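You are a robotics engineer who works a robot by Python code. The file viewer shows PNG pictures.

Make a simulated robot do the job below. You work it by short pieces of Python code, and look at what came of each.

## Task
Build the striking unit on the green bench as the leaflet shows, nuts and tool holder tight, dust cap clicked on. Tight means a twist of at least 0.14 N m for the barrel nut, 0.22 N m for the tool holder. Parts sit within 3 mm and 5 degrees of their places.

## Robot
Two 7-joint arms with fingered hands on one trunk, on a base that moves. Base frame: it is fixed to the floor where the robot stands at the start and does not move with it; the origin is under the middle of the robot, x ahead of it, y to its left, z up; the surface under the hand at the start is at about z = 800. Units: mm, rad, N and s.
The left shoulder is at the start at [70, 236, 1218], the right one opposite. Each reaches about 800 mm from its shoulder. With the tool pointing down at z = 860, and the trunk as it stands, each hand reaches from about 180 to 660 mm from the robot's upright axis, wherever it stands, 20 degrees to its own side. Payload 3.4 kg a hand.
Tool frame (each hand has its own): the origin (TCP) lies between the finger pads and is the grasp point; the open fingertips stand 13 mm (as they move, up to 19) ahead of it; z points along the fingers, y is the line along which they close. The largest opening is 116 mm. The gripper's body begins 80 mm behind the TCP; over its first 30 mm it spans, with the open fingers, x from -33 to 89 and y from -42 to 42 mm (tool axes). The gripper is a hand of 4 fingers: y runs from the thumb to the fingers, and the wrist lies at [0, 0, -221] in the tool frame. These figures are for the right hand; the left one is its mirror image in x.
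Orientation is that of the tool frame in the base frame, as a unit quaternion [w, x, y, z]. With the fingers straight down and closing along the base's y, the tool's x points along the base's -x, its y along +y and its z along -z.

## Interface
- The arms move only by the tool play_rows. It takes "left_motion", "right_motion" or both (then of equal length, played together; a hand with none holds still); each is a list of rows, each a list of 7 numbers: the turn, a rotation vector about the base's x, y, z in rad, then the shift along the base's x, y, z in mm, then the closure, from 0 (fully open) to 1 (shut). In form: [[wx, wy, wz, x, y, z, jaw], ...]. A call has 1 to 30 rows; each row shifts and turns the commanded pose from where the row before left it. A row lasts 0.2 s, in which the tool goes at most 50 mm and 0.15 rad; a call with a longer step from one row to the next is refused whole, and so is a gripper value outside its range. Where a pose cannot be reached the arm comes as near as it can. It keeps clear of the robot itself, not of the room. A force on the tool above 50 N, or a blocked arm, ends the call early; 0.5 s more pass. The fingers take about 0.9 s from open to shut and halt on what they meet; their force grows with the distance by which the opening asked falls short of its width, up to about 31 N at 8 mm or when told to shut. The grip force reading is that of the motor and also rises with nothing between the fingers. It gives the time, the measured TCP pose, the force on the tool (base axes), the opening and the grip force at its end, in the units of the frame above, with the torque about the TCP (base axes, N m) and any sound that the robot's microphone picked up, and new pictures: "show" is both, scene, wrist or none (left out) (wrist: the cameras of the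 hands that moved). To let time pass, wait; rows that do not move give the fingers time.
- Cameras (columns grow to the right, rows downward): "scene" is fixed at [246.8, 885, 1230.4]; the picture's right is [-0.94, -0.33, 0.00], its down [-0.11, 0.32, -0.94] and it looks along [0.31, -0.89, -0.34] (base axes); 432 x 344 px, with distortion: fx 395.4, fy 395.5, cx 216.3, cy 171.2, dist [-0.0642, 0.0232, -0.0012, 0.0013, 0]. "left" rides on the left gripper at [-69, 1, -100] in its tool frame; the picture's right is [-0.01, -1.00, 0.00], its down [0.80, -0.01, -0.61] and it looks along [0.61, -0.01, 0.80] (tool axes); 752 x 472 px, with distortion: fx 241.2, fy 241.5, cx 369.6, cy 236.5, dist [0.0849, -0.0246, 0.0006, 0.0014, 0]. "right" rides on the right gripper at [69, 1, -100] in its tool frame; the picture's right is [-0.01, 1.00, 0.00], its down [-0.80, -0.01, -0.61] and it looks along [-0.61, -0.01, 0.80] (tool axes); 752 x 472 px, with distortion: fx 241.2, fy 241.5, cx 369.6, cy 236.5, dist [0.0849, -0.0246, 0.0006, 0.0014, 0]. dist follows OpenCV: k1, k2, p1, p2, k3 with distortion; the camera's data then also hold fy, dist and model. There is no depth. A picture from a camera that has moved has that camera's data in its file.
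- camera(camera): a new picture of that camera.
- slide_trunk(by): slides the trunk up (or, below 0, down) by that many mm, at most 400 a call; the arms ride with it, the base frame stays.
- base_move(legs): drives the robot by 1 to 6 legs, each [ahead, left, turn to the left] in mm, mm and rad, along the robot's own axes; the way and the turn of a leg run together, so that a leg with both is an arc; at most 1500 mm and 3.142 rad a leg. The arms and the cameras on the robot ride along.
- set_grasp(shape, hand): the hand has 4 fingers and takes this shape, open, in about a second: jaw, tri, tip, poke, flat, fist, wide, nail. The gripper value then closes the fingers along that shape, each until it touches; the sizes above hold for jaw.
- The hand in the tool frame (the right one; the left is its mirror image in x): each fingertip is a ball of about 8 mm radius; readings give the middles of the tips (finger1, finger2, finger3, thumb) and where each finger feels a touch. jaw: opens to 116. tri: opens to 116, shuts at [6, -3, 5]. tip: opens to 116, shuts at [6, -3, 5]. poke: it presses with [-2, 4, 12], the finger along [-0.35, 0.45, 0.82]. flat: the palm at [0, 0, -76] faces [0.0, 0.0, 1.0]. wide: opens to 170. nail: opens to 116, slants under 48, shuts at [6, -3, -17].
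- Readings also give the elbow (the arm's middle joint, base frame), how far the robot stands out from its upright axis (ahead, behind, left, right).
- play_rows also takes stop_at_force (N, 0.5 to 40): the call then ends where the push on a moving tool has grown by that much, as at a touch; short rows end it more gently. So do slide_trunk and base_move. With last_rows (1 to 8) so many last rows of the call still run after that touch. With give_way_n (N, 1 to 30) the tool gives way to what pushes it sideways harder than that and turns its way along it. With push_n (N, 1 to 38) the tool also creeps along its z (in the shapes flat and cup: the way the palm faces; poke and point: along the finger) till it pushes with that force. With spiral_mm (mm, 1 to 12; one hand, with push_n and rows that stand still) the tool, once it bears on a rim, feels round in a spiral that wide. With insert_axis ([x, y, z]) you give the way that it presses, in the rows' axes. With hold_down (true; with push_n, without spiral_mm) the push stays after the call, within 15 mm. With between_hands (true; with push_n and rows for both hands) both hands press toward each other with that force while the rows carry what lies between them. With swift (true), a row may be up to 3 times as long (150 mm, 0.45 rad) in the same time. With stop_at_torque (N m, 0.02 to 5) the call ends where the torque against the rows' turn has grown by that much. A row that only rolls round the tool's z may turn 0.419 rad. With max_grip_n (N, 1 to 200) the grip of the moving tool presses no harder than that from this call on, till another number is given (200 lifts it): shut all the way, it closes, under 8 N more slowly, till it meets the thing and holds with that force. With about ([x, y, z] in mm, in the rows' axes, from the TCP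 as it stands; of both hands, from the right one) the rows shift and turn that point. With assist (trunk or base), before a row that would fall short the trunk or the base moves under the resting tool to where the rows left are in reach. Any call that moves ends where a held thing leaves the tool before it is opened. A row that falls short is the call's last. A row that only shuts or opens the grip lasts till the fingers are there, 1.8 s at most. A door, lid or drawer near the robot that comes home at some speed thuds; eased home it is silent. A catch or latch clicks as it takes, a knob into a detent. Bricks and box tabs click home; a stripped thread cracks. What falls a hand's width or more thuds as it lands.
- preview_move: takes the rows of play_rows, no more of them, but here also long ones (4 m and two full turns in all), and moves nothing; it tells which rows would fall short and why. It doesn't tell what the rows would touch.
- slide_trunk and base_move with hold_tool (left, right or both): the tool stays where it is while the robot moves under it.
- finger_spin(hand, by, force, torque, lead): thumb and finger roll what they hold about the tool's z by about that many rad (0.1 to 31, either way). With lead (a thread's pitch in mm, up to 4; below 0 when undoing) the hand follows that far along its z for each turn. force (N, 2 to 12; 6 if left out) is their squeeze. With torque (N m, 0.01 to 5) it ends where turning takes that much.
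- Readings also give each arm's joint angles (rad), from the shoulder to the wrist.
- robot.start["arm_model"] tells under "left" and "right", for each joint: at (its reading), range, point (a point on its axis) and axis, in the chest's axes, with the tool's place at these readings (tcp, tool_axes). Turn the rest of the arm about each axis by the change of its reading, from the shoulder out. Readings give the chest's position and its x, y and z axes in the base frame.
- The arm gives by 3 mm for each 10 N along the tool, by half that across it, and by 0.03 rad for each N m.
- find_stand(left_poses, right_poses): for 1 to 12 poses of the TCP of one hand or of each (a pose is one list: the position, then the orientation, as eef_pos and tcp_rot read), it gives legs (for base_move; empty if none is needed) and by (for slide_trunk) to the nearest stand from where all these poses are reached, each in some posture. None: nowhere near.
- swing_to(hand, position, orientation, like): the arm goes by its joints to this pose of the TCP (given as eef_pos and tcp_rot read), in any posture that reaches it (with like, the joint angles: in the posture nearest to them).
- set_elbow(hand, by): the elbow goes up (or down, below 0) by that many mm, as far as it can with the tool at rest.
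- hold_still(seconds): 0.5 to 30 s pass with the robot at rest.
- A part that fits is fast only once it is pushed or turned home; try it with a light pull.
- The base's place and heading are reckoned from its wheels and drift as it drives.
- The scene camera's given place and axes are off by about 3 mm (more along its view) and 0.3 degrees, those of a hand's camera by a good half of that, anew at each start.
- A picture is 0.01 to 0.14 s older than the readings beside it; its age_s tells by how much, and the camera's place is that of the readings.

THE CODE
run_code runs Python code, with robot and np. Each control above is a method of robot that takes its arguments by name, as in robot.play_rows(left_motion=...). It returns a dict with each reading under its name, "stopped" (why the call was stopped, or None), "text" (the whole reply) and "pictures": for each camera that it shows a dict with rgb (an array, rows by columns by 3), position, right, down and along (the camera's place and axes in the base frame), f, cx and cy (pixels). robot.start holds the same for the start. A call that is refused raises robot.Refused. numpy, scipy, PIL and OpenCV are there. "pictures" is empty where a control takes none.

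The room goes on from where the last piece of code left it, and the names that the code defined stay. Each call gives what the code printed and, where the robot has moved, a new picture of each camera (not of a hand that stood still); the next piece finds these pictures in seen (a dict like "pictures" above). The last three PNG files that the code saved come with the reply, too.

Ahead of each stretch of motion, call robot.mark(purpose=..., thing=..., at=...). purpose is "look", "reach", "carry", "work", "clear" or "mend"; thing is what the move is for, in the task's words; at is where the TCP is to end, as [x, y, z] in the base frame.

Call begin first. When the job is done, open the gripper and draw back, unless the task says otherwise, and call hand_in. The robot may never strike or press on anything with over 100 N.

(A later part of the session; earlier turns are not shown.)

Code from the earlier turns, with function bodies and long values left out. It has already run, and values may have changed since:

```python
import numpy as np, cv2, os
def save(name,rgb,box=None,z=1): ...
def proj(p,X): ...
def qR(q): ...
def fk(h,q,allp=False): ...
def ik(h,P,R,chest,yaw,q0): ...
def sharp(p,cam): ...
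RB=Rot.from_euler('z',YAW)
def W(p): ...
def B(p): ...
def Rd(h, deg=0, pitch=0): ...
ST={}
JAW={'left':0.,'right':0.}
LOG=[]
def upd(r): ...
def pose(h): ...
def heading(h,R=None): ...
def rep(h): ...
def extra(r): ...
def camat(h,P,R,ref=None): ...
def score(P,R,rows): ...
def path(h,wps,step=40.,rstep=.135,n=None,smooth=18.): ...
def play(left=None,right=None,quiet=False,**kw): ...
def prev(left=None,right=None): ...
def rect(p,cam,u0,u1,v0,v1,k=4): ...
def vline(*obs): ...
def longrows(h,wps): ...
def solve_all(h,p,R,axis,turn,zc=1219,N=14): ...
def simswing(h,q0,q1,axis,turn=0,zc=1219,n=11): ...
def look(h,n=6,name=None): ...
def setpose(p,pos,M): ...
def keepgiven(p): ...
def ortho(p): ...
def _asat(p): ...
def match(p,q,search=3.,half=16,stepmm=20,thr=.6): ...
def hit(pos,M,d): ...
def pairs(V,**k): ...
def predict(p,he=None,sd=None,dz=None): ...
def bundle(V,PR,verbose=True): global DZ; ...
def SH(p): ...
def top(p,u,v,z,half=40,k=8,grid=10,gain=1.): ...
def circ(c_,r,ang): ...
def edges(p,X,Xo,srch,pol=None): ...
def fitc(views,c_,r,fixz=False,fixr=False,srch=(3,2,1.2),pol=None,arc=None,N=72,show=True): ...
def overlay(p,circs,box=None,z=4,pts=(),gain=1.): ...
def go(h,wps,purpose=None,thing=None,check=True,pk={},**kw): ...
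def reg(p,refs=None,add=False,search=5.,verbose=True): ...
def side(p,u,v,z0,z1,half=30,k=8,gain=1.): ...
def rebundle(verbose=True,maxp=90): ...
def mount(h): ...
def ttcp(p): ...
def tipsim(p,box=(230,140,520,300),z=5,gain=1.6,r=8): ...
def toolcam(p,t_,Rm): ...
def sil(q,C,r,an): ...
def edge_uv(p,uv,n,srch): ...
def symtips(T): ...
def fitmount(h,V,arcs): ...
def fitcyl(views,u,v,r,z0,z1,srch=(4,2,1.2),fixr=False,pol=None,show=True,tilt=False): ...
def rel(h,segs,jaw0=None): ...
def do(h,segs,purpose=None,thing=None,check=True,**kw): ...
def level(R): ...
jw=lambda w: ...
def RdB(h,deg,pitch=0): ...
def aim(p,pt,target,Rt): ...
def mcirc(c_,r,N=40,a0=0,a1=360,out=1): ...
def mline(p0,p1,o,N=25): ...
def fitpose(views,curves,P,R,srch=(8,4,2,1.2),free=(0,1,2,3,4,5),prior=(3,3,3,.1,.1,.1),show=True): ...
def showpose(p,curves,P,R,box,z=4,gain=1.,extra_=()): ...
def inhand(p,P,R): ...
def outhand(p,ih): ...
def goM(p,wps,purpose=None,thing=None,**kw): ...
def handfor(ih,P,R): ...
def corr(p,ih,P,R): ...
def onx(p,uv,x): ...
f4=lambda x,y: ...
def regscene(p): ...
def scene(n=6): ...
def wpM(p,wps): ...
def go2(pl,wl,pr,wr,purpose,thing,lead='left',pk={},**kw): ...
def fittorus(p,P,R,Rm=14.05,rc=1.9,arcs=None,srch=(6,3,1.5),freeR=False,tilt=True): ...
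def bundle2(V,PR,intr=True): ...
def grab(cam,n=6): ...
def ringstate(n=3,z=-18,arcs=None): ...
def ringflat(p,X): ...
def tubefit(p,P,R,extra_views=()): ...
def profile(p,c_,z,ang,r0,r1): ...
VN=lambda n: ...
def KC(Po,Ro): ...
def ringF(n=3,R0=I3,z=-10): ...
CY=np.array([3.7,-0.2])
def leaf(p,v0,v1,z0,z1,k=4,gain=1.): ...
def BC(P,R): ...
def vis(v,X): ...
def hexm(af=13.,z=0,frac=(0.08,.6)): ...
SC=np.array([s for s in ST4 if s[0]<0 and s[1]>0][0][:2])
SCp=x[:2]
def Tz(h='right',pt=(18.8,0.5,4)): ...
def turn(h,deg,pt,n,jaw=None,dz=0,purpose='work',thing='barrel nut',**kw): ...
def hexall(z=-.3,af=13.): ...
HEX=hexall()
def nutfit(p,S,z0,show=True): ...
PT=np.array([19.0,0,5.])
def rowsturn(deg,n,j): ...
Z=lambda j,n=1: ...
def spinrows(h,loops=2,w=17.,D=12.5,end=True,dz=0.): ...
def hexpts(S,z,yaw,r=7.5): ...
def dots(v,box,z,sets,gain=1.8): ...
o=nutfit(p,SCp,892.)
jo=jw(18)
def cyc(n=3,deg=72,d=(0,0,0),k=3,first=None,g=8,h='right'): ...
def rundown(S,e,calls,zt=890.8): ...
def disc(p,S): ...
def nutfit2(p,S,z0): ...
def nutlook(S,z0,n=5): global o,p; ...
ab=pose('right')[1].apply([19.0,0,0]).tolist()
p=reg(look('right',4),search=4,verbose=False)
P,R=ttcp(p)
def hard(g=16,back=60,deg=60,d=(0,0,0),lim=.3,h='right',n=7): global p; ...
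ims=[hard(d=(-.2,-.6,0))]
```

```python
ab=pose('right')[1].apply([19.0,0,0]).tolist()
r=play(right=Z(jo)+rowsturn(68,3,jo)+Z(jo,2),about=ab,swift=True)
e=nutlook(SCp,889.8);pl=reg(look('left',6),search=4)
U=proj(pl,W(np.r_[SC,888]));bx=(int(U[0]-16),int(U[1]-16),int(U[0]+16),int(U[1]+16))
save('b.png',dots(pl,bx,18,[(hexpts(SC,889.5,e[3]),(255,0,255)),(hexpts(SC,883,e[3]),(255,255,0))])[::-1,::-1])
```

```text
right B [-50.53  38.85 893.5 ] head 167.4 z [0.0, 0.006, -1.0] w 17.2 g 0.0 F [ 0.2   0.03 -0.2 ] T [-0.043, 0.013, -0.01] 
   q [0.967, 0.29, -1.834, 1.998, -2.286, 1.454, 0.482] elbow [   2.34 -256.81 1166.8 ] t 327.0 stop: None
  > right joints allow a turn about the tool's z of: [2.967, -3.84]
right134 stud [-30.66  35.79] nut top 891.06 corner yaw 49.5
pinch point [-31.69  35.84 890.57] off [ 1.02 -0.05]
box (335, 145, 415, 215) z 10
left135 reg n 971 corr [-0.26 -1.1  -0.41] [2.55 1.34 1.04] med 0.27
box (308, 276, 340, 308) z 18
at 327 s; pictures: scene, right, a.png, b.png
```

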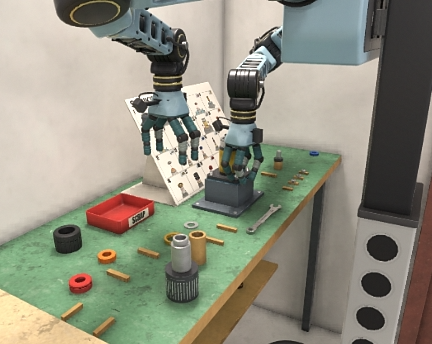

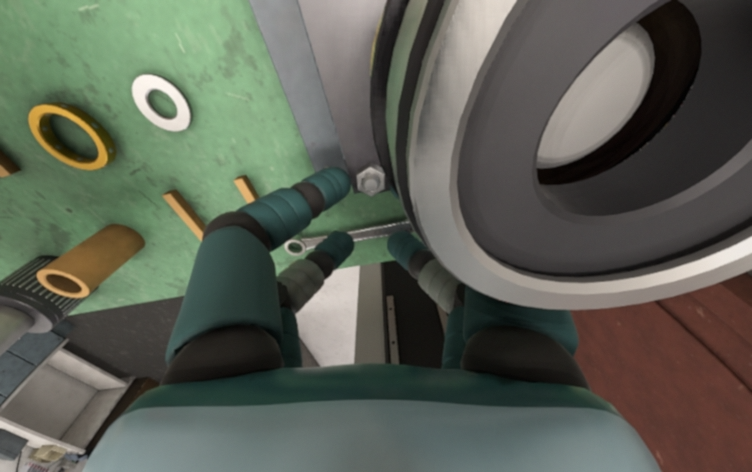

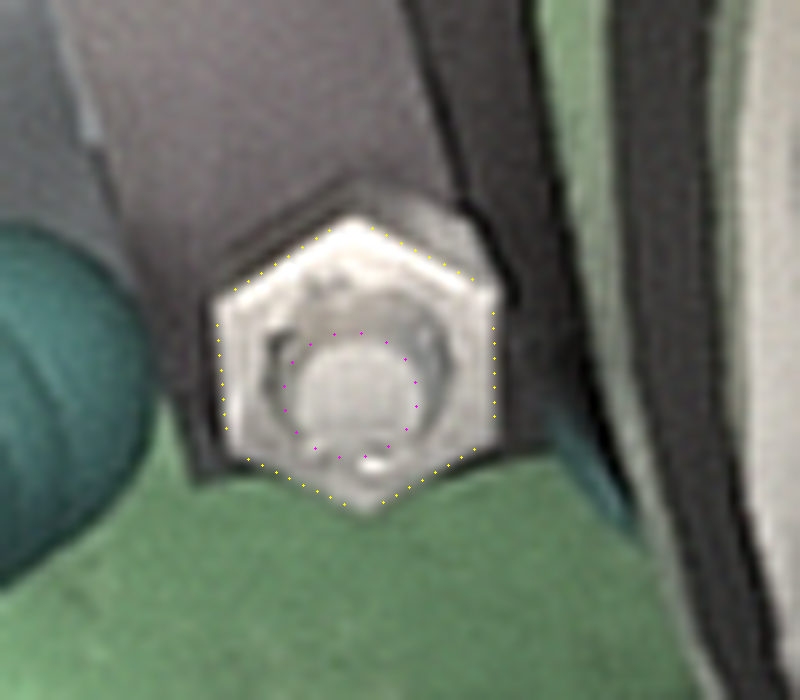

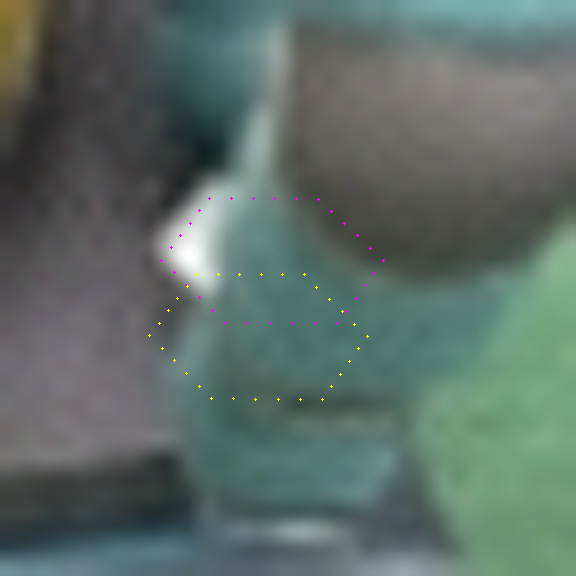

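```python
robot.mark(purpose='work',thing='barrel nut',at=pose('right')[0].tolist())
r=do('right',[((0.8,0,0),(0,0,np.radians(2)),None,1),((0,0,0),None,None,2)],push_n=6)
r=play(right=Z(1.,5),push_n=10,max_grip_n=30);print(ST['right_fingertips'],'Tz %.3f'%Tz('right',(19,0,10)))
for k in range(2):
    ab=pose('right')[1].apply([19.0,0,0]).tolist()
    r=play(right=rowsturn(-10,2,1.)+Z(1.,4),about=ab,push_n=10);print(ST['right_fingertips'],'Tz %.3f'%Tz('right',(19,0,10)))
    if abs(Tz('right',(19,0,10)))>.25: break
p=reg(look('right',4),search=4,verbose=False);P,R=ttcp(p);print(P+R.apply(PT))
save('b.png',overlay(p,[],(335,145,415,215),10,gain=1.7))
```

```text
right B [-51.7   38.56 893.5 ] head 169.2 z [0.0, 0.0, -1.0] w 17.6 g 0.1 F [-0.45 -0.98  4.5 ] T [-0.082, -0.054, -0.03] 
   q [0.974, 0.284, -1.841, 1.993, -2.281, 1.45, 0.45] elbow [   3.31 -254.63 1171.  ] t 327.8 stop: None
  > right joints allow a turn about the tool's z of: [3.142, -3.84]
right B [-51.3   39.23 898.6 ] head 169.5 z [0.008, 0.004, -1.0] w 0.0 g 13.6 F [ 1.5   1.36 10.5 ] T [-0.004, -0.224, 0.04] 
   q [0.981, 0.288, -1.836, 2.007, -2.281, 1.457, 0.454] elbow [   2.25 -256.82 1172.1 ] t 330.1 stop: None
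  > right_touch: [[17.7, 8.1, 12.6], -, -, [19.2, -4.8, 10.6]]
  > right joints allow a turn about the tool's z of: [3.142, -3.84]
[[19.8, 7.5, 3.6], [-19.3, 3.0, 4.8], [-19.4, -3.8, 4.1], [19.4, -5.4, 4.0]] Tz 0.009
right B [-49.77  43.53 897.3 ] head 159.1 z [0.006, -0.003, -1.0] w 0.0 g 28.5 F [-0.55  0.92 10.3 ] T [-0.091, -0.187, 0.02] 
   q [0.944, 0.281, -1.801, 1.99, -2.295, 1.489, 0.609] elbow [   1.01 -257.93 1161.9 ] t 332.0 stop: None
  > right_touch: [[18.6, 8.5, 12.6], -, -, [19.4, -5.5, 12.2]]
  > right joints allow a turn about the tool's z of: [2.967, -4.014]
[[19.8, 7.5, 3.6], [-19.3, 3.0, 4.8], [-18.5, -3.5, 4.6], [19.4, -5.4, 4.0]] Tz 0.007
right B [-47.31  45.24 897.5 ] head 149.3 z [0.006, -0.001, -1.0] w 0.0 g 30.3 F [ 2.12  0.04 10.6 ] T [-0.142, -0.185, 0.01] 
   q [0.909, 0.278, -1.77, 1.979, -2.314, 1.513, 0.756] elbow [  -6.75 -256.96 1157.1 ] t 333.4 stop: None
  > right_touch: [[18.0, 7.7, 11.7], -, -, [17.8, -4.9, 11.7]]
  > right joints allow a turn about the tool's z of: [2.793, -4.189]
[[19.8, 7.5, 3.6], [-19.3, 3.0, 4.8], [-18.5, -3.5, 4.6], [19.4, -5.4, 4.0]] Tz -0.011
[-30.12  36.93 894.32]
box (335, 145, 415, 215) z 10
at 333 s; pictures: scene, right, b.png
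```

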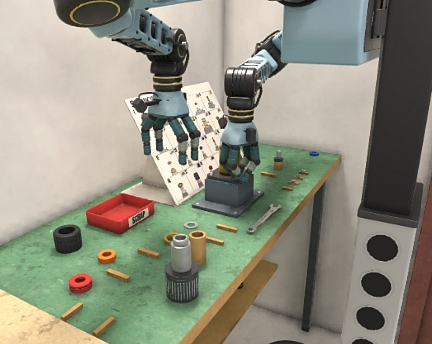

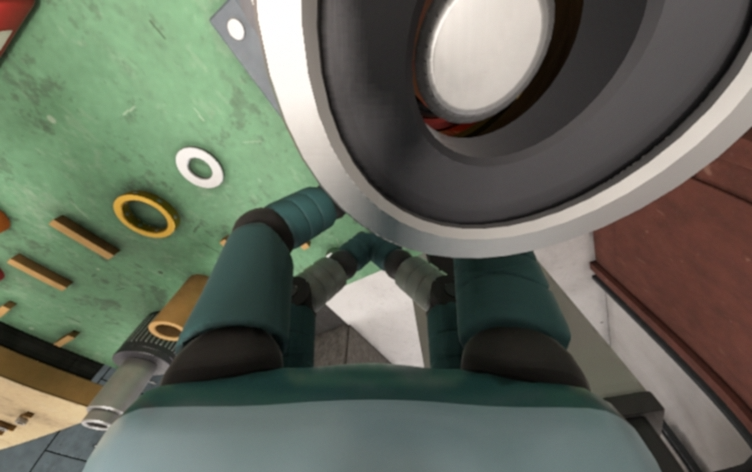

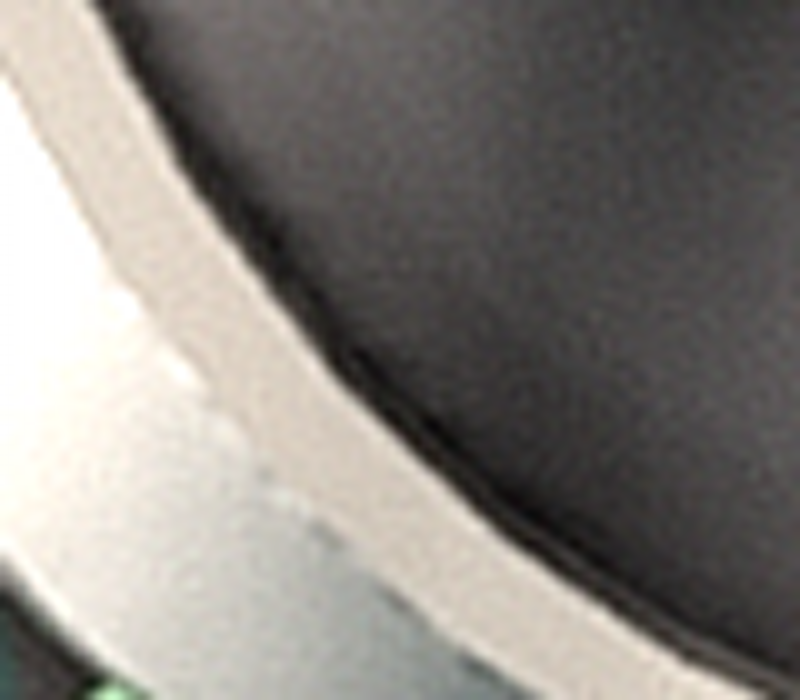

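```python
ab=pose('right')[1].apply([19.0,0,0]).tolist()
r=play(right=rowsturn(-49,7,1.)+Z(1.,3),about=ab,push_n=10,stop_at_torque=.25);print(ST['right_fingertips'],'Tz %.3f'%Tz('right',(19,0,10)))
p=reg(look('right',4),search=4,verbose=False);P,R=ttcp(p);print(P+R.apply(PT))
save('b.png',overlay(p,[(*SC,890,7.5)],(335,145,415,215),10,gain=2.2))
```

```text
right B [-34.56  53.48 898.9 ] head 100.3 z [0.005, -0.011, -1.0] w 0.0 g 29.9 F [ 2.05 -3.92 11.5 ] T [-0.25, -0.02, 0.03] 
   q [0.738, 0.264, -1.599, 1.92, -2.417, 1.627, 1.468] elbow [ -36.75 -247.42 1130.5 ] t 335.7 stop: None
  > right_touch: [[18.5, 8.5, 12.1], -, -, [17.7, -4.6, 12.0]]
  > right joints allow a turn about the tool's z of: [1.92, -4.887]
[[19.8, 7.5, 3.6], [-19.3, 3.0, 4.8], [-18.5, -3.5, 4.6], [19.4, -5.4, 4.0]] Tz 0.005
[-29.15  36.08 894.2 ]
box (335, 145, 415, 215) z 10
at 336 s; pictures: scene, right, b.png
```

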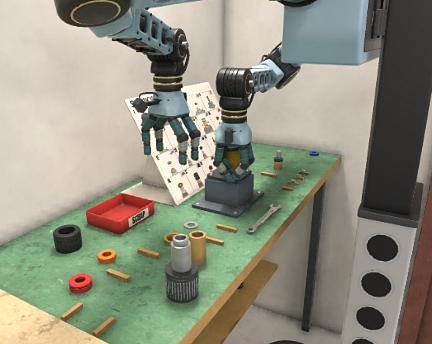

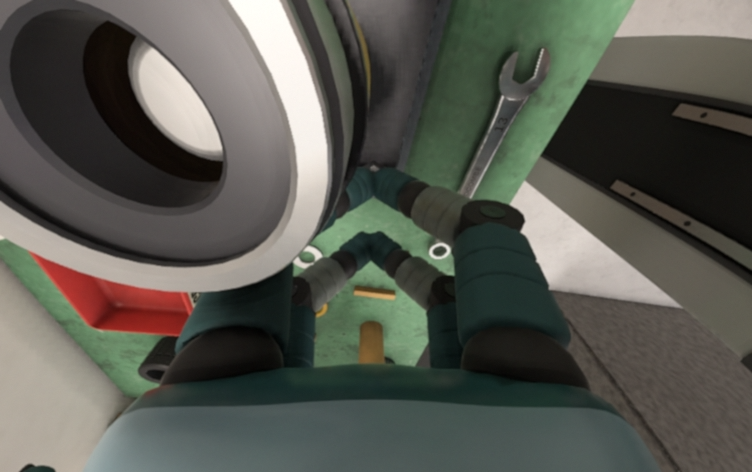

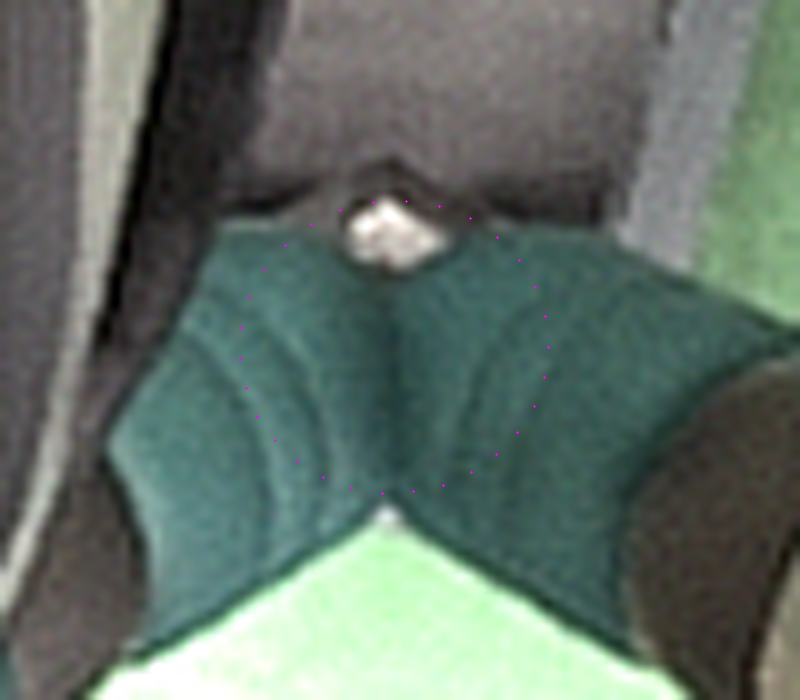

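```python
def hard(g=30,back=66,deg=66,d=(0,0,0),lim=.22,h='right',n=8,push=9):
    global p
    ab=pose(h)[1].apply([19.0,0,0]).tolist();robot.mark(purpose='work',thing='barrel nut',at=pose(h)[0].tolist())
    if back:
        rows=Z(jo)+rowsturn(back,3,jo)+Z(jo);rows[2][3:6]=[float(x) for x in RB.apply(d)];play(**{h:rows},about=ab,swift=True,quiet=True)
        print('back',B(pose(h)[0]),'head %.1f'%heading(h),'F',RB.inv().apply(ST[h+'_wrist_force']))
    ab=pose(h)[1].apply([19.0,0,0]).tolist()
    r=play(**{h:Z(1.)+rowsturn(-deg,n,1.)+Z(1.,3)},about=ab,max_grip_n=g,stop_at_torque=lim,push_n=push);t=Tz(h,(19,0,10));print(ST[h+'_fingertips'],'Tz %.3f'%t)
    p=reg(look(h,4),search=4,verbose=False);P,R=ttcp(p);X=P+R.apply(PT);print('pinch point',X);IMS.append(overlay(p,[],(345,150,405,210),6,gain=2.));return t,X
IMS=[];X=np.array([-29.15,36.08,894.2]);SCt=np.array([-30.95,35.45])
for k in range(3):
    t,X=hard(d=(*(.5*(SCt-X[:2])),0))
    if abs(t)>.06 or ST['stopped']: break
save('b.png',np.hstack(IMS))
```

```text
> right joints allow a turn about the tool's z of: [2.967, -3.84]
back [-51.5   40.41 893.9 ] head 166.4 F [-0.15  0.28 -0.4 ]
right B [-35.44  52.63 894.8 ] head 100.3 z [0.003, -0.002, -1.0] w 5.0 g 30.3 F [ 2.21 -1.16 10.2 ] T [-0.143, -0.054, 0.04] 
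   q [0.731, 0.267, -1.6, 1.915, -2.423, 1.613, 1.464] elbow [ -34.88 -248.33 1127.4 ] t 342.4 stop: None
  > right_touch: [[20.6, 7.5, 10.4], -, -, [20.2, -6.0, 8.8]]
  > right joints allow a turn about the tool's z of: [1.92, -4.887]
[[19.1, 7.3, 1.4], [-18.5, 1.7, 2.9], [-18.3, -4.2, 2.9], [19.0, -6.2, 0.5]] Tz 0.003
pinch point [-30.24  36.77 890.72]
box (345, 150, 405, 210) z 6
  > right joints allow a turn about the tool's z of: [2.967, -4.014]
back [-59.64  40.01 893.1 ] head 166.2 F [-19.9    4.08   4.3 ]
right B [-55.8   38.81 891.8 ] head 166.8 z [0.0, 0.004, -1.0] w 0.0 g 26.2 F [-2.35 -2.4   3.3 ] T [-0.015, 0.028, -0.09] 
   q [0.958, 0.29, -1.838, 2.0, -2.295, 1.456, 0.496] elbow [  -2.53 -257.39 1167.1 ] t 347.2 stop: stopped in row 1 (right hand): the force on the tool passed its limit at 60 N (the readings are from after the stop); the commanded pose is now the measured one
  > right joints allow a turn about the tool's z of: [2.967, -4.014]
  > stops so far: 1, the hardest at 60 N
  > stopped in row 1 (right hand): the force on the tool passed its limit at 60 N (the readings are from after the stop); the commanded pose is now the measured one
[[18.3, 4.2, 3.6], [-18.3, 6.0, 4.7], [-18.7, 3.1, -0.8], [14.1, 5.6, -0.7]] Tz -0.035
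pinch point [-37.1   35.66 889.22]
box (345, 150, 405, 210) z 6
at 347 s; hardest force stop 60 N; pictures: scene, right, b.png
```

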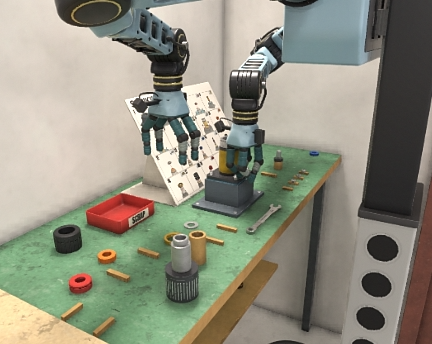

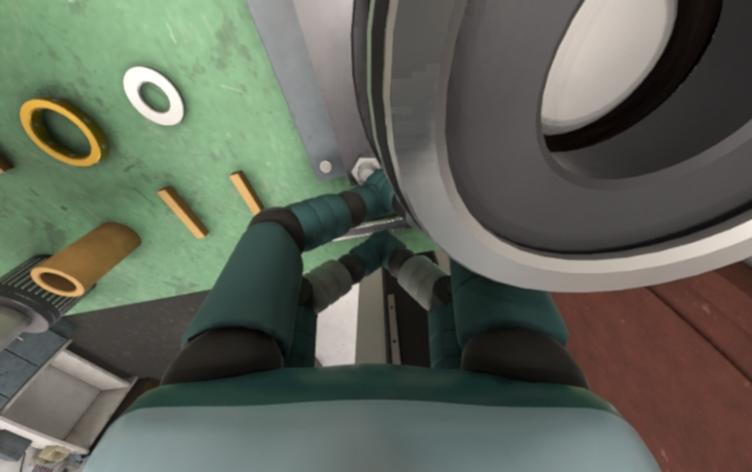

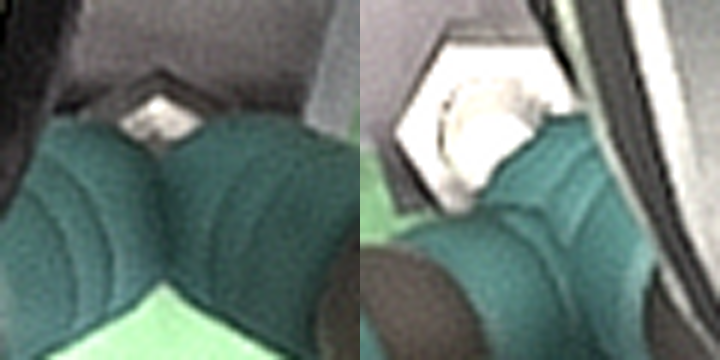

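```python
r=do('right',[((0,0,8),None,None,2),((3,0,1),None,jw(20),2),((0,0,0),None,None,2)],'mend','barrel nut',max_grip_n=10)
print(ST['right_fingertips']);e=nutlook(SCp,890.);pl=reg(look('left',6),search=4)
save('b.png',side(pl,*CY,830,970,half=70,k=7,gain=1.5))
```

```text
right B [-54.05  39.9  899.  ] head 166.8 z [-0.004, 0.006, -1.0] w 18.4 g 0.0 F [-0.02  0.1  -0.5 ] T [0.031, -0.005, 0.0] 
   q [0.969, 0.288, -1.822, 2.016, -2.276, 1.473, 0.497] elbow [   1.04 -258.13 1168.3 ] t 348.7 stop: None
  > right joints allow a turn about the tool's z of: [2.967, -3.84]
  > stops so far: 1, the hardest at 60 N
[[18.9, 18.2, 4.4], [-19.6, 17.4, 5.2], [-19.1, -18.2, 5.4], [18.7, -18.5, 5.1]]
right140 stud [-30.46  35.39] nut top 891.49 corner yaw 14.0
pinch point [-35.02  36.94 897.18] off [ 4.55 -1.55]
box (335, 145, 415, 215) z 10
left141 reg n 969 corr [ 1.25 -0.13  0.46] [ 0.42 -0.65 -1.15] med 0.27
at 349 s; pictures: scene, right, a.png, b.png
```

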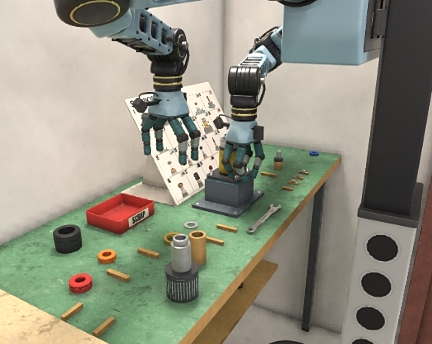

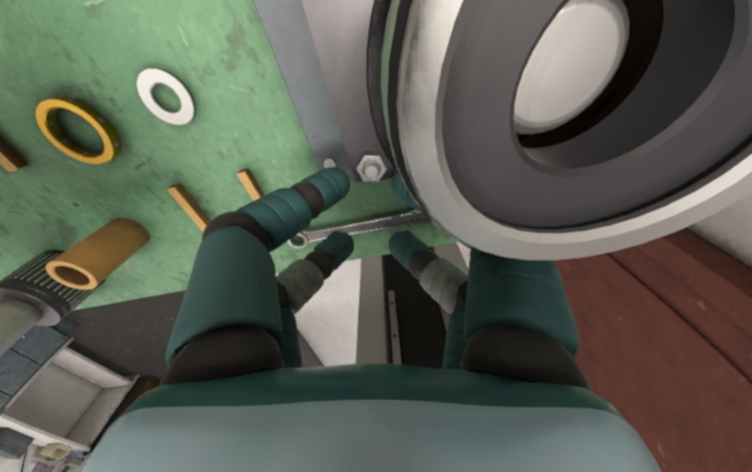

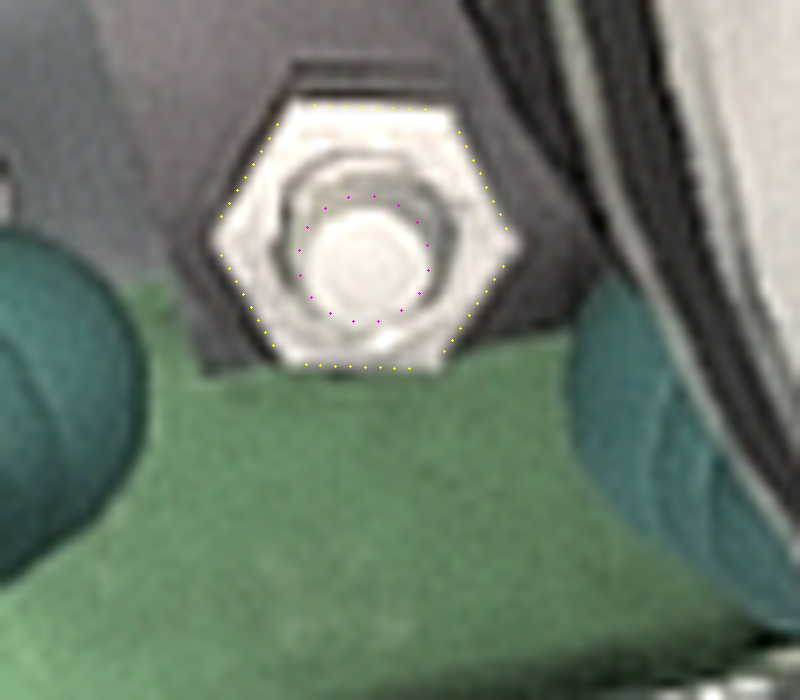

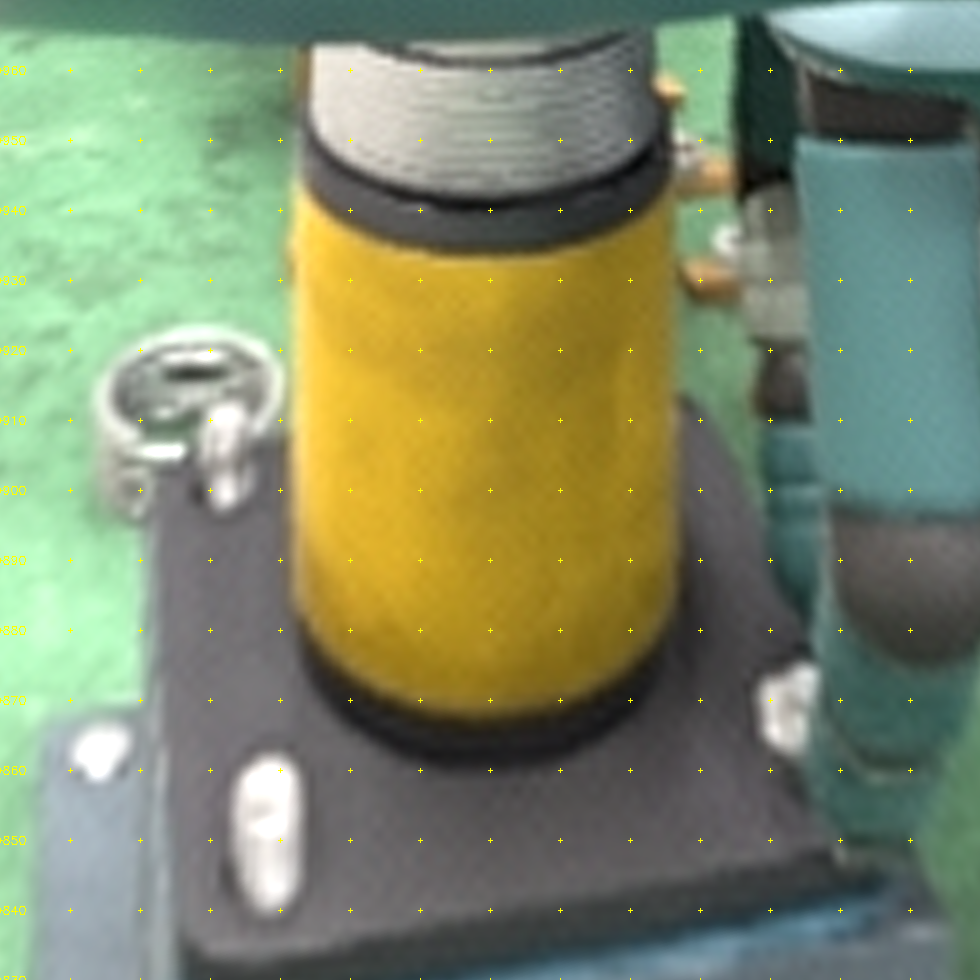

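```python
def radial(v,S,z=893.4,half=11,k=15,gain=1.3):
    C=B(v['position']);e_=(C[:2]-S)/np.linalg.norm(C[:2]-S);t_=np.array([e_[1],-e_[0]])
    a_=np.arange(half,-half,-1/k)-.5/k;bb,aa=np.meshgrid(-a_,a_);X=np.concatenate([S+aa[...,None]*e_+bb[...,None]*t_,np.full(aa.shape+(1,),z)],-1)
    uv=proj(v,W(X.reshape(-1,3))).reshape(aa.shape+(2,)).astype(np.float32);im=np.ascontiguousarray(np.clip(gain*cv2.remap(SH(v),uv[...,0],uv[...,1],cv2.INTER_CUBIC),0,255).astype(np.uint8))
    return im,np.linalg.norm(C[:2]-S)/(C[2]-z)
ims=[]
for n_,z_ in(('right117',893.4),('right120',893.4),('right125',893),('right126',893),('right127',892.5),('right128',892),('right129',891),('right130',890.5),('right134',890.5),('right140',890.5)):
    v=VN(n_);_,_,yaw,Pn_,Rn_=nutfit(v,SCp,z_,show=False);C=B(v['position']);dd=(Pn_-C)/(Pn_-C)[2];H=(Pn_+dd*(893.4-Pn_[2]))[:2]
    im,tn=radial(v,H,gain=1.15);e_=(C[:2]-H)/np.linalg.norm(C[:2]-H)
    for q in range(-6,7): cv2.line(im,(160,165+15*q),(170 if q else 200,165+15*q),(255,0,255),1)
    cv2.putText(im,'%s t%.2f y%.0f z%.1f'%(n_[5:],tn,yaw,893.4-((H-[-30.95,35.45])@e_)/tn),(3,14),0,.5,(255,255,0),1);ims.append(im)
save('a.png',np.vstack([np.hstack(ims[:5]),np.hstack(ims[5:])]))
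print([l for t in LOG[-60:] if t for l in t.split('\n') if 'sound' in l or 'heard' in l or 'crack' in l or 'click' in l])
```

```text
[]
at 349 s; pictures: a.png
```

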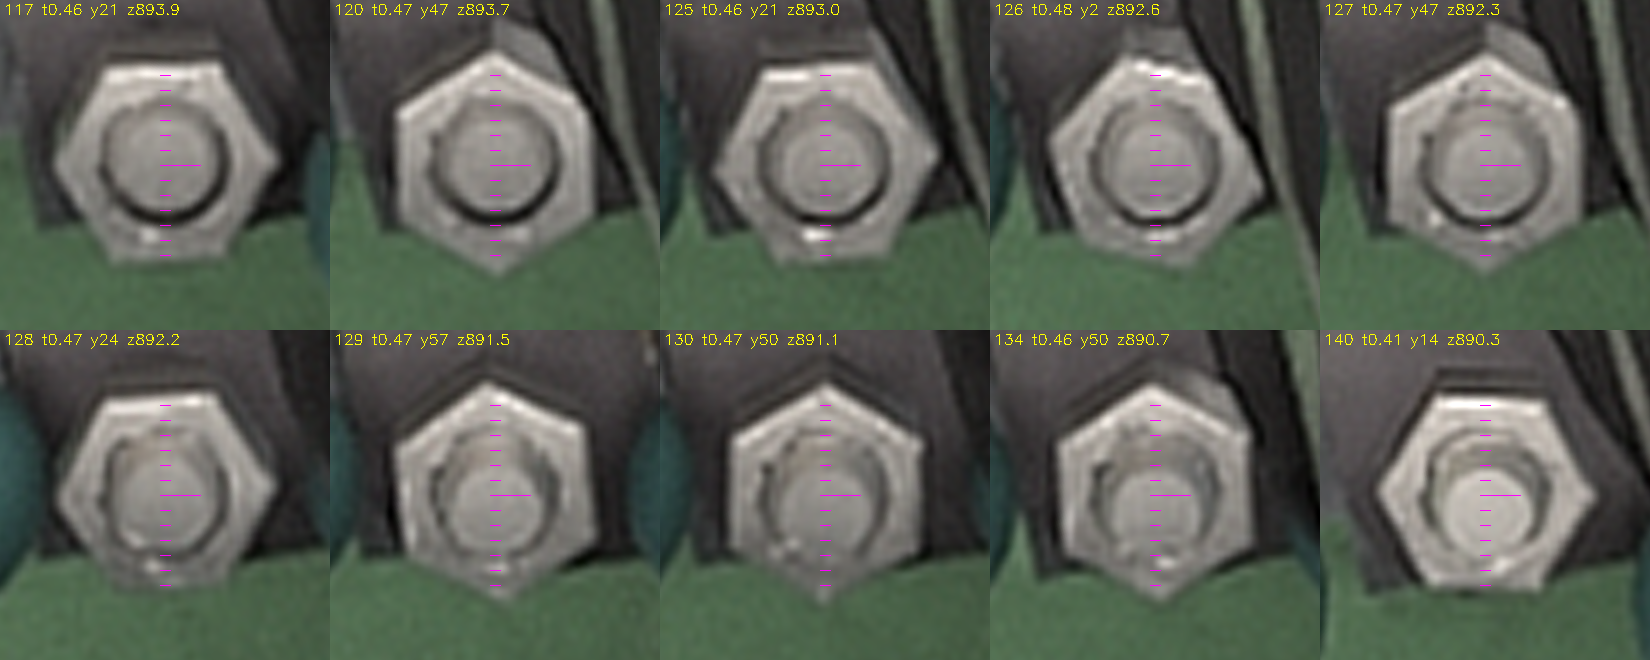

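```python
def nutlook(S,z0,n=5):
    global p,o
    p=reg(look('right',n),search=4,verbose=False);P,R=ttcp(p);_,_,yaw,Pn_,Rn_=nutfit(p,S,z0,show=False)
    C=B(p['position']);dd=(Pn_-C)/(Pn_-C)[2];H=(Pn_+dd*(893.4-Pn_[2]))[:2];im,tn=radial(p,H,k=24,gain=1.2);e_=(C[:2]-H)/np.linalg.norm(C[:2]-H);zz=893.4-((H-S)@e_)/tn
    X=P+R.apply(PT);print(p['name'],'nut top %.2f'%zz,'corner yaw %.1f'%yaw,'side err %.2f'%np.cross(e_,H-S),'pinch point',X,'off',S-X[:2]);save('a.png',im);return S-X[:2],X[2],zz,yaw
Rt=RdB('right',171,0);d,w=aim(p,PT,np.r_[SCt,891.5],Rt)
r=do('right',[(np.r_[d[:2],0],w,jo,2),((0,0,d[2]),None,None,2),((0,0,0),None,None,1)],'reach','barrel nut')
e=nutlook(SCt,890.3)
if np.abs(e[0]).max()<1.3 and 890.6<e[1]<892.3:
    r=cyc(3,d=(*(e[0]*.7),.7*(891.2-e[1])));e=nutlook(SCt,890.)
```

```text
right B [-50.98  37.86 895.2 ] head 170.6 z [-0.006, 0.006, -1.0] w 16.7 g 0.1 F [-0.25  0.26 -0.2 ] T [0.02, 0.003, 0.0] 
   q [0.979, 0.293, -1.838, 2.002, -2.271, 1.447, 0.422] elbow [   4.96 -256.69 1172.5 ] t 349.9 stop: None
  > right joints allow a turn about the tool's z of: [3.142, -3.84]
  > stops so far: 1, the hardest at 60 N
right142 nut top 890.47 corner yaw 14.3 side err 0.11 pinch point [-31.31  35.33 892.26] off [0.36 0.12]
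right B [-51.03  37.55 895.  ] head 170.9 z [-0.002, -0.004, -1.0] w 17.3 g 0.0 F [-0.51  0.02  0.5 ] T [0.002, -0.01, 0.04] 
   q [0.986, 0.288, -1.845, 2.0, -2.269, 1.45, 0.426] elbow [   3.76 -258.7  1174.2 ] t 359.3 stop: None
  > right joints allow a turn about the tool's z of: [3.142, -3.84]
  > stops so far: 1, the hardest at 60 N
right143 nut top 890.01 corner yaw 19.5 side err 0.09 pinch point [-31.39  35.1  891.85] off [0.44 0.35]
at 359 s; pictures: scene, right, a.png
```

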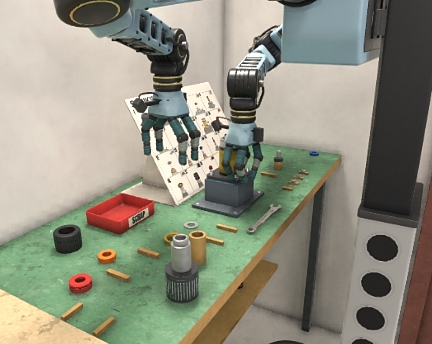

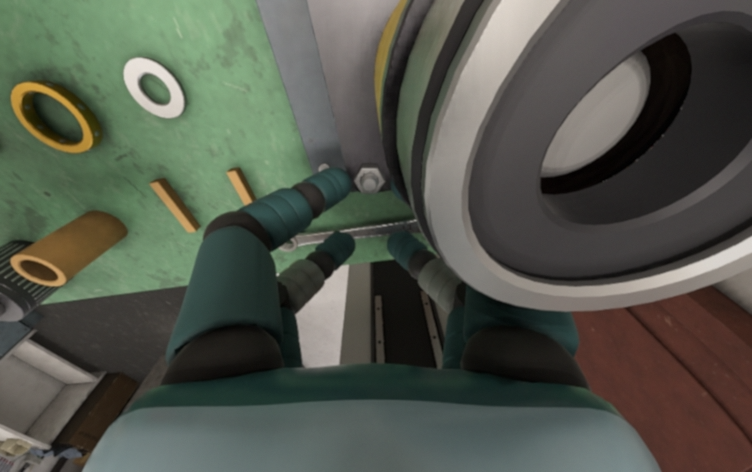

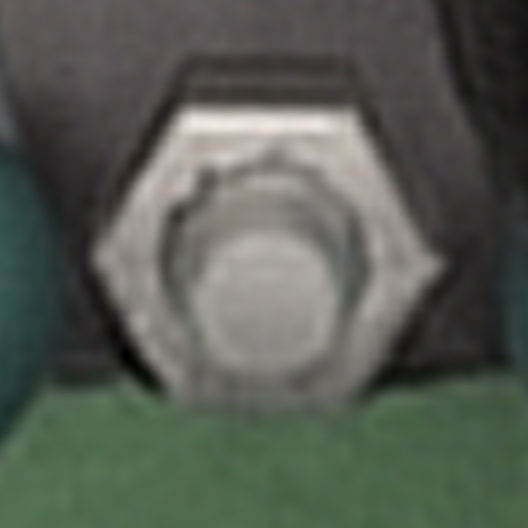

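```python
def toflats(hd,d=(0,0,0),h='right'):
    ab=pose(h)[1].apply([19.0,0,0]).tolist();dg=(hd-heading(h)+180)%360-180;rows=Z(jo)+rowsturn(dg,3,jo)+Z(jo,2);rows[2][3:6]=[float(x) for x in RB.apply(d)]
    if JAW[h]==jo: rows=rows[1:]
    robot.mark(purpose='work',thing='barrel nut',at=pose(h)[0].tolist());play(**{h:rows},about=ab,swift=True,quiet=True)
    F=RB.inv().apply(ST[h+'_wrist_force']);print('back',B(pose(h)[0]),'head %.1f'%heading(h),'F',F);return np.hypot(F[0],F[1])<3 and F[2]<4
def tight(deg,g=25,lim=.22,h='right',step=6.):
    ab=pose(h)[1].apply([19.0,0,0]).tolist();robot.mark(purpose='work',thing='barrel nut',at=pose(h)[0].tolist())
    r=play(**{h:Z(1.,4)+rowsturn(-deg,int(np.ceil(deg/step)),1.)+Z(1.,3)},about=ab,max_grip_n=g,stop_at_torque=lim);t=Tz(h,(19,0,10));print(ST[h+'_fingertips'],'Tz %.3f'%t);return t
if toflats(141,d=(.3,.25,-.5)): t=tight(41)
p=reg(look('right',4),search=4,verbose=False);P,R=ttcp(p);print(P+R.apply(PT))
save('b.png',overlay(p,[(*SC,890,7.5)],(335,145,415,215),8,gain=2.2))
```

```text
> right joints allow a turn about the tool's z of: [2.618, -4.363]
  > stops so far: 1, the hardest at 60 N
back [-47.66  47.41 894.5 ] head 141.0 F [ 0.26 -0.36  0.5 ]
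right B [-35.17  52.87 895.  ] head 100.0 z [-0.002, -0.003, -1.0] w 2.2 g 25.1 F [-1.76 -0.39  4.3 ] T [-0.064, 0.02, 0.01] 
   q [0.738, 0.271, -1.599, 1.916, -2.41, 1.611, 1.468] elbow [ -33.39 -251.94 1128.7 ] t 363.9 stop: None
  > right_touch: [[16.7, 7.0, 11.7], -, -, [16.4, -5.2, 10.6]]
  > right joints allow a turn about the tool's z of: [1.92, -4.887]
  > stops so far: 1, the hardest at 60 N
[[19.2, 7.6, 2.8], [-19.1, 4.8, 4.2], [-19.6, -5.5, 4.2], [17.5, -5.5, 3.3]] Tz 0.044
[-29.82  35.91 891.76]
box (335, 145, 415, 215) z 8
at 364 s; pictures: scene, right, b.png
```

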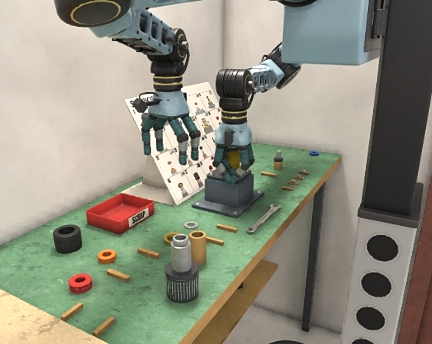

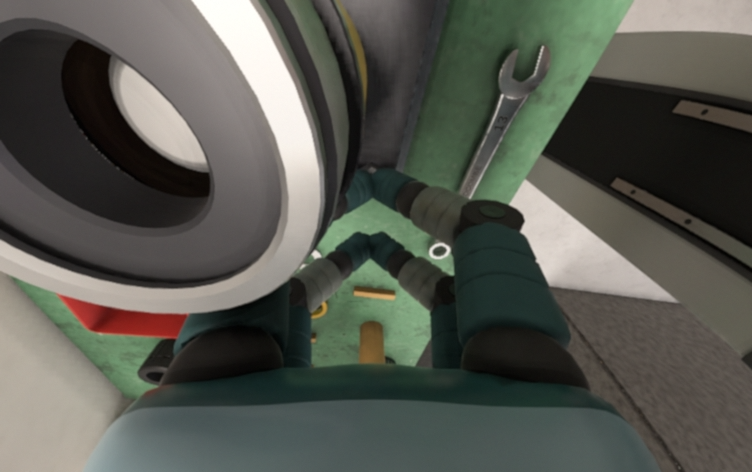

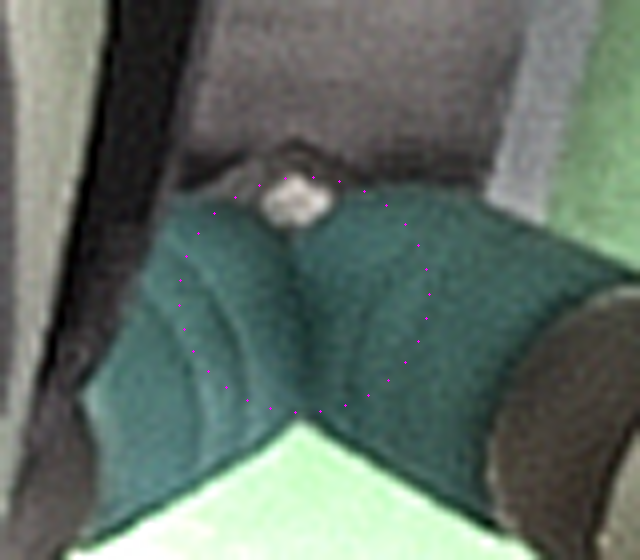

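```python
if toflats(161,d=(-.5,0,0)): t=tight(61)
p=reg(look('right',4),search=4,verbose=False);P,R=ttcp(p);print(P+R.apply(PT))
save('b.png',overlay(p,[(*SC,890,7.5)],(335,145,415,215),8,gain=2.2))
```

```text
> right joints allow a turn about the tool's z of: [2.967, -4.014]
  > stops so far: 1, the hardest at 60 N
back [-49.33  40.15 893.6 ] head 161.3 F [ 0.31 -0.66  0.2 ]
right B [-36.09  51.   894.9 ] head 100.1 z [0.001, -0.006, -1.0] w 0.7 g 25.2 F [-2.53 -3.75  4.5 ] T [-0.189, 0.101, -0.05] 
   q [0.737, 0.272, -1.602, 1.92, -2.416, 1.614, 1.471] elbow [ -34.32 -253.71 1126.3 ] t 371.1 stop: None
  > right_touch: [[17.9, 5.9, 10.2], -, -, [18.5, -7.3, 11.9]]
  > right joints allow a turn about the tool's z of: [1.92, -4.887]
  > stops so far: 1, the hardest at 60 N
[[19.4, 6.6, 3.5], [-19.3, 3.5, 2.9], [-18.8, -1.7, 2.9], [18.1, -7.0, 3.4]] Tz 0.010
[-31.26  34.93 891.94]
box (335, 145, 415, 215) z 8
at 371 s; pictures: scene, b.png
```

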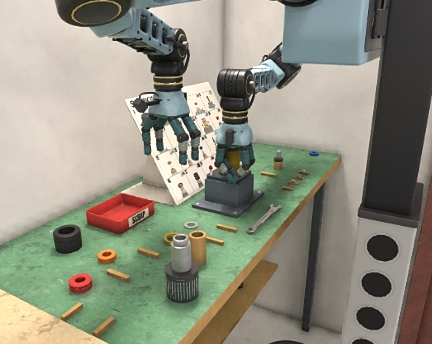

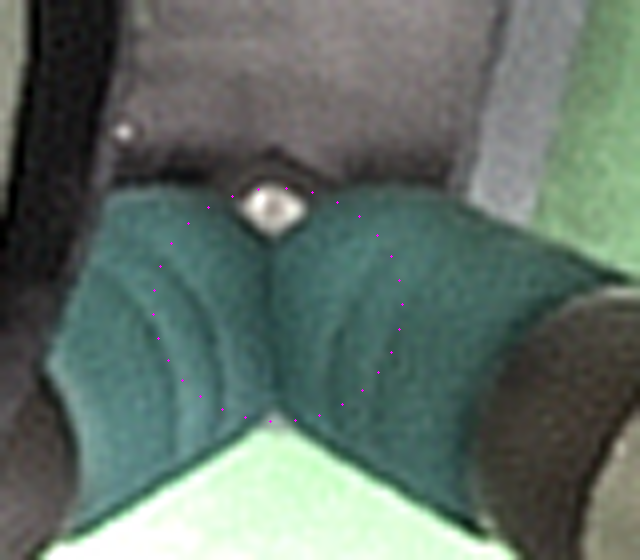

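```python
def more(deg,lim=.22,h='right',step=7.):
    ab=pose(h)[1].apply([19.0,0,0]).tolist()
    r=play(**{h:rowsturn(-deg,int(np.ceil(deg/step)),1.)+Z(1.,4)},about=ab,stop_at_torque=lim);t=Tz(h,(19,0,10));print(ST[h+'_fingertips'],'Tz %.3f'%t);return t
if toflats(161,d=(0,0.3,0)):
    e=nutlook(SCt,889.8)
    t=tight(20)
    if abs(t)<.05 and not ST['stopped']:
        t=more(20)
        if abs(t)<.05 and not ST['stopped']: t=more(21)
```

```text
> right joints allow a turn about the tool's z of: [2.967, -4.014]
  > stops so far: 1, the hardest at 60 N
back [-49.94  42.69 894.3 ] head 161.0 F [ 0.46 -0.33  0.3 ]
right146 nut top 889.34 corner yaw 42.6 side err 0.04 pinch point [-30.87  37.07 890.28] off [-0.08 -1.62]
right B [-47.33  47.26 895.  ] head 140.9 z [-0.003, 0.003, -1.0] w 0.5 g 25.2 F [ 1.57 -0.96  1.2 ] T [-0.023, -0.044, 0.0] 
   q [0.876, 0.281, -1.744, 1.962, -2.327, 1.518, 0.874] elbow [ -12.36 -254.22 1147.8 ] t 376.9 stop: None
  > right_touch: [[17.6, 7.8, 12.0], -, -, [18.8, -5.7, 11.9]]
  > right joints allow a turn about the tool's z of: [2.618, -4.363]
  > stops so far: 1, the hardest at 60 N
[[18.5, 7.1, 3.4], [-18.9, 4.1, 2.5], [-19.6, -2.4, 2.6], [18.1, -5.0, 3.1]] Tz -0.005
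right B [-42.07  51.05 894.8 ] head 121.1 z [-0.001, -0.002, -1.0] w 0.4 g 25.4 F [0.97 0.87 0.5 ] T [-0.038, -0.016, 0.05] 
   q [0.808, 0.276, -1.677, 1.941, -2.37, 1.564, 1.166] elbow [ -21.6  -252.77 1140.2 ] t 378.4 stop: None
  > right_touch: [[18.8, 6.3, 12.1], -, -, [19.4, -4.7, 11.6]]
  > right joints allow a turn about the tool's z of: [2.269, -4.538]
  > stops so far: 1, the hardest at 60 N
[[18.5, 7.1, 3.4], [-18.9, 4.1, 2.5], [-19.6, -2.4, 2.6], [18.1, -5.0, 3.1]] Tz 0.026
right B [-35.46  52.12 893.7 ] head 99.8 z [0.002, -0.004, -1.0] w 0.4 g 24.7 F [ 2.21 -1.16  0.7 ] T [-0.026, -0.025, 0.05] 
   q [0.737, 0.271, -1.602, 1.918, -2.417, 1.611, 1.473] elbow [ -33.36 -248.99 1128.5 ] t 379.9 stop: None
  > right_touch: [[18.2, 6.8, 11.4], -, -, [19.0, -5.1, 12.3]]
  > right joints allow a turn about the tool's z of: [1.92, -4.887]
  > stops so far: 1, the hardest at 60 N
[[18.5, 7.1, 3.4], [-18.9, 4.1, 2.5], [-19.6, -2.4, 2.6], [18.1, -5.0, 3.1]] Tz 0.012
at 380 s; pictures: scene, a.png
```

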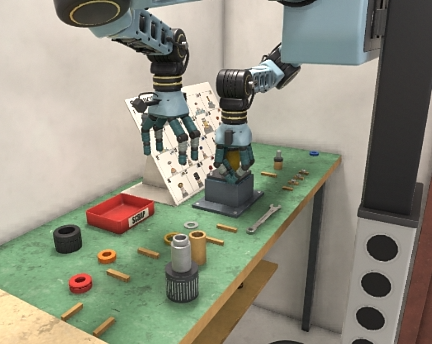

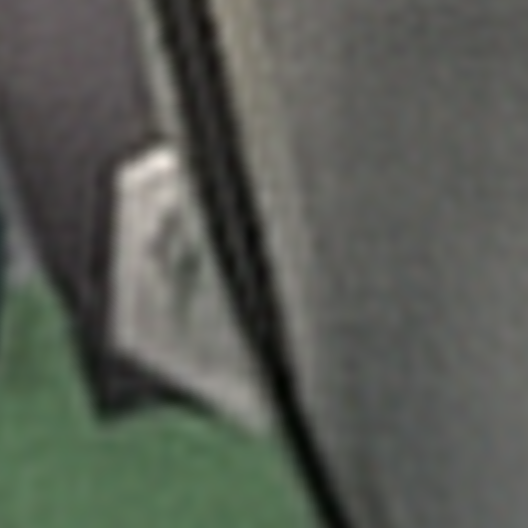

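```python
for k in range(2):
    if not toflats(166 if k==0 else 162,d=(0,-.8,1.0) if k==0 else (0,0,0)): break
    if k==0: e=nutlook(SCt,889.5)
    t=tight(66 if k==0 else 62,lim=.12,step=8)
    if abs(t)>.05 or ST['stopped']: break
```

```text
> right joints allow a turn about the tool's z of: [2.967, -3.84]
  > stops so far: 1, the hardest at 60 N
back [-51.41  37.99 895.  ] head 166.0 F [-0.81 -0.64 -0.2 ]
right147 nut top 889.22 corner yaw 40.0 side err -0.04 pinch point [-31.09  34.23 891.65] off [0.14 1.22]
right B [-37.06  53.88 896.1 ] head 100.5 z [0.0, 0.0, -1.0] w 3.2 g 5.0 F [-0.98  1.67  6.9 ] T [-0.092, 0.005, 0.0] 
   q [0.738, 0.271, -1.597, 1.922, -2.409, 1.613, 1.464] elbow [ -32.95 -250.25 1128.2 ] t 386.1 stop: None
  > right_touch: [[18.0, 5.4, 11.0], -, -, [18.5, -3.0, 7.6]]
  > right joints allow a turn about the tool's z of: [1.92, -4.887]
  > stops so far: 1, the hardest at 60 N
[[19.6, 5.8, 4.1], [-18.8, 5.0, 2.9], [-19.2, -4.8, 3.2], [17.7, -7.3, 2.9]] Tz 0.013
  > right joints allow a turn about the tool's z of: [2.967, -4.014]
  > stops so far: 1, the hardest at 60 N
back [-50.21  41.84 896.1 ] head 161.9 F [ 0.06 -0.39  0.3 ]
right B [-36.8   52.91 896.  ] head 99.5 z [0.004, -0.008, -1.0] w 1.5 g 21.7 F [-0.7  1.2  4.4] T [-0.077, 0.038, -0.01] 
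   q [0.735, 0.269, -1.6, 1.922, -2.419, 1.618, 1.482] elbow [ -34.33 -249.86 1127.9 ] t 393.2 stop: None
  > right_touch: [[20.8, 6.8, 10.8], -, -, [15.8, -6.3, 10.7]]
  > right joints allow a turn about the tool's z of: [1.92, -4.887]
  > stops so far: 1, the hardest at 60 N
[[19.7, 4.8, 3.3], [-18.7, 4.0, 2.9], [-18.0, -2.1, 2.9], [17.4, -4.0, 3.4]] Tz -0.001
at 393 s; pictures: scene, a.png
```

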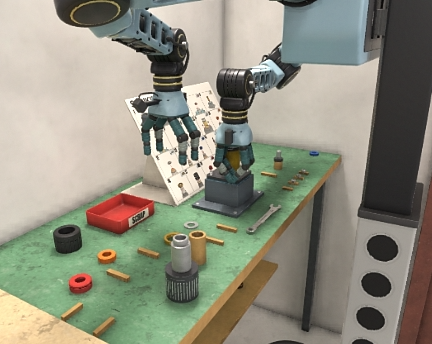

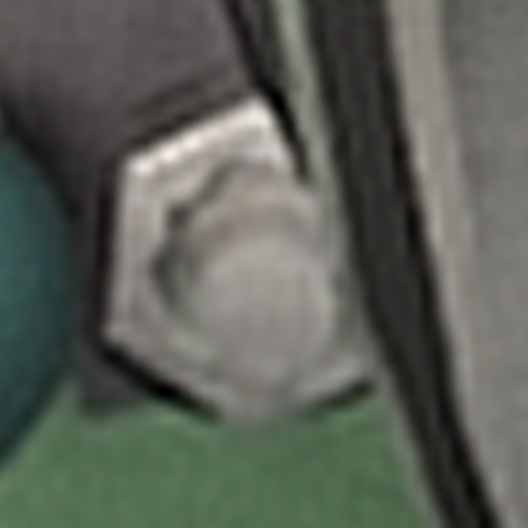

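```python
toflats(171,d=(0,.3,0));e=nutlook(SCt,889.3,8)
```

```text
> right joints allow a turn about the tool's z of: [3.142, -3.84]
  > stops so far: 1, the hardest at 60 N
back [-51.32  36.79 895.9 ] head 171.2 F [-0.55  0.92  0.6 ]
right148 nut top 889.29 corner yaw 34.6 side err 0.08 pinch point [-31.77  35.57 891.91] off [ 0.82 -0.12]
at 396 s; pictures: scene, right, a.png
```

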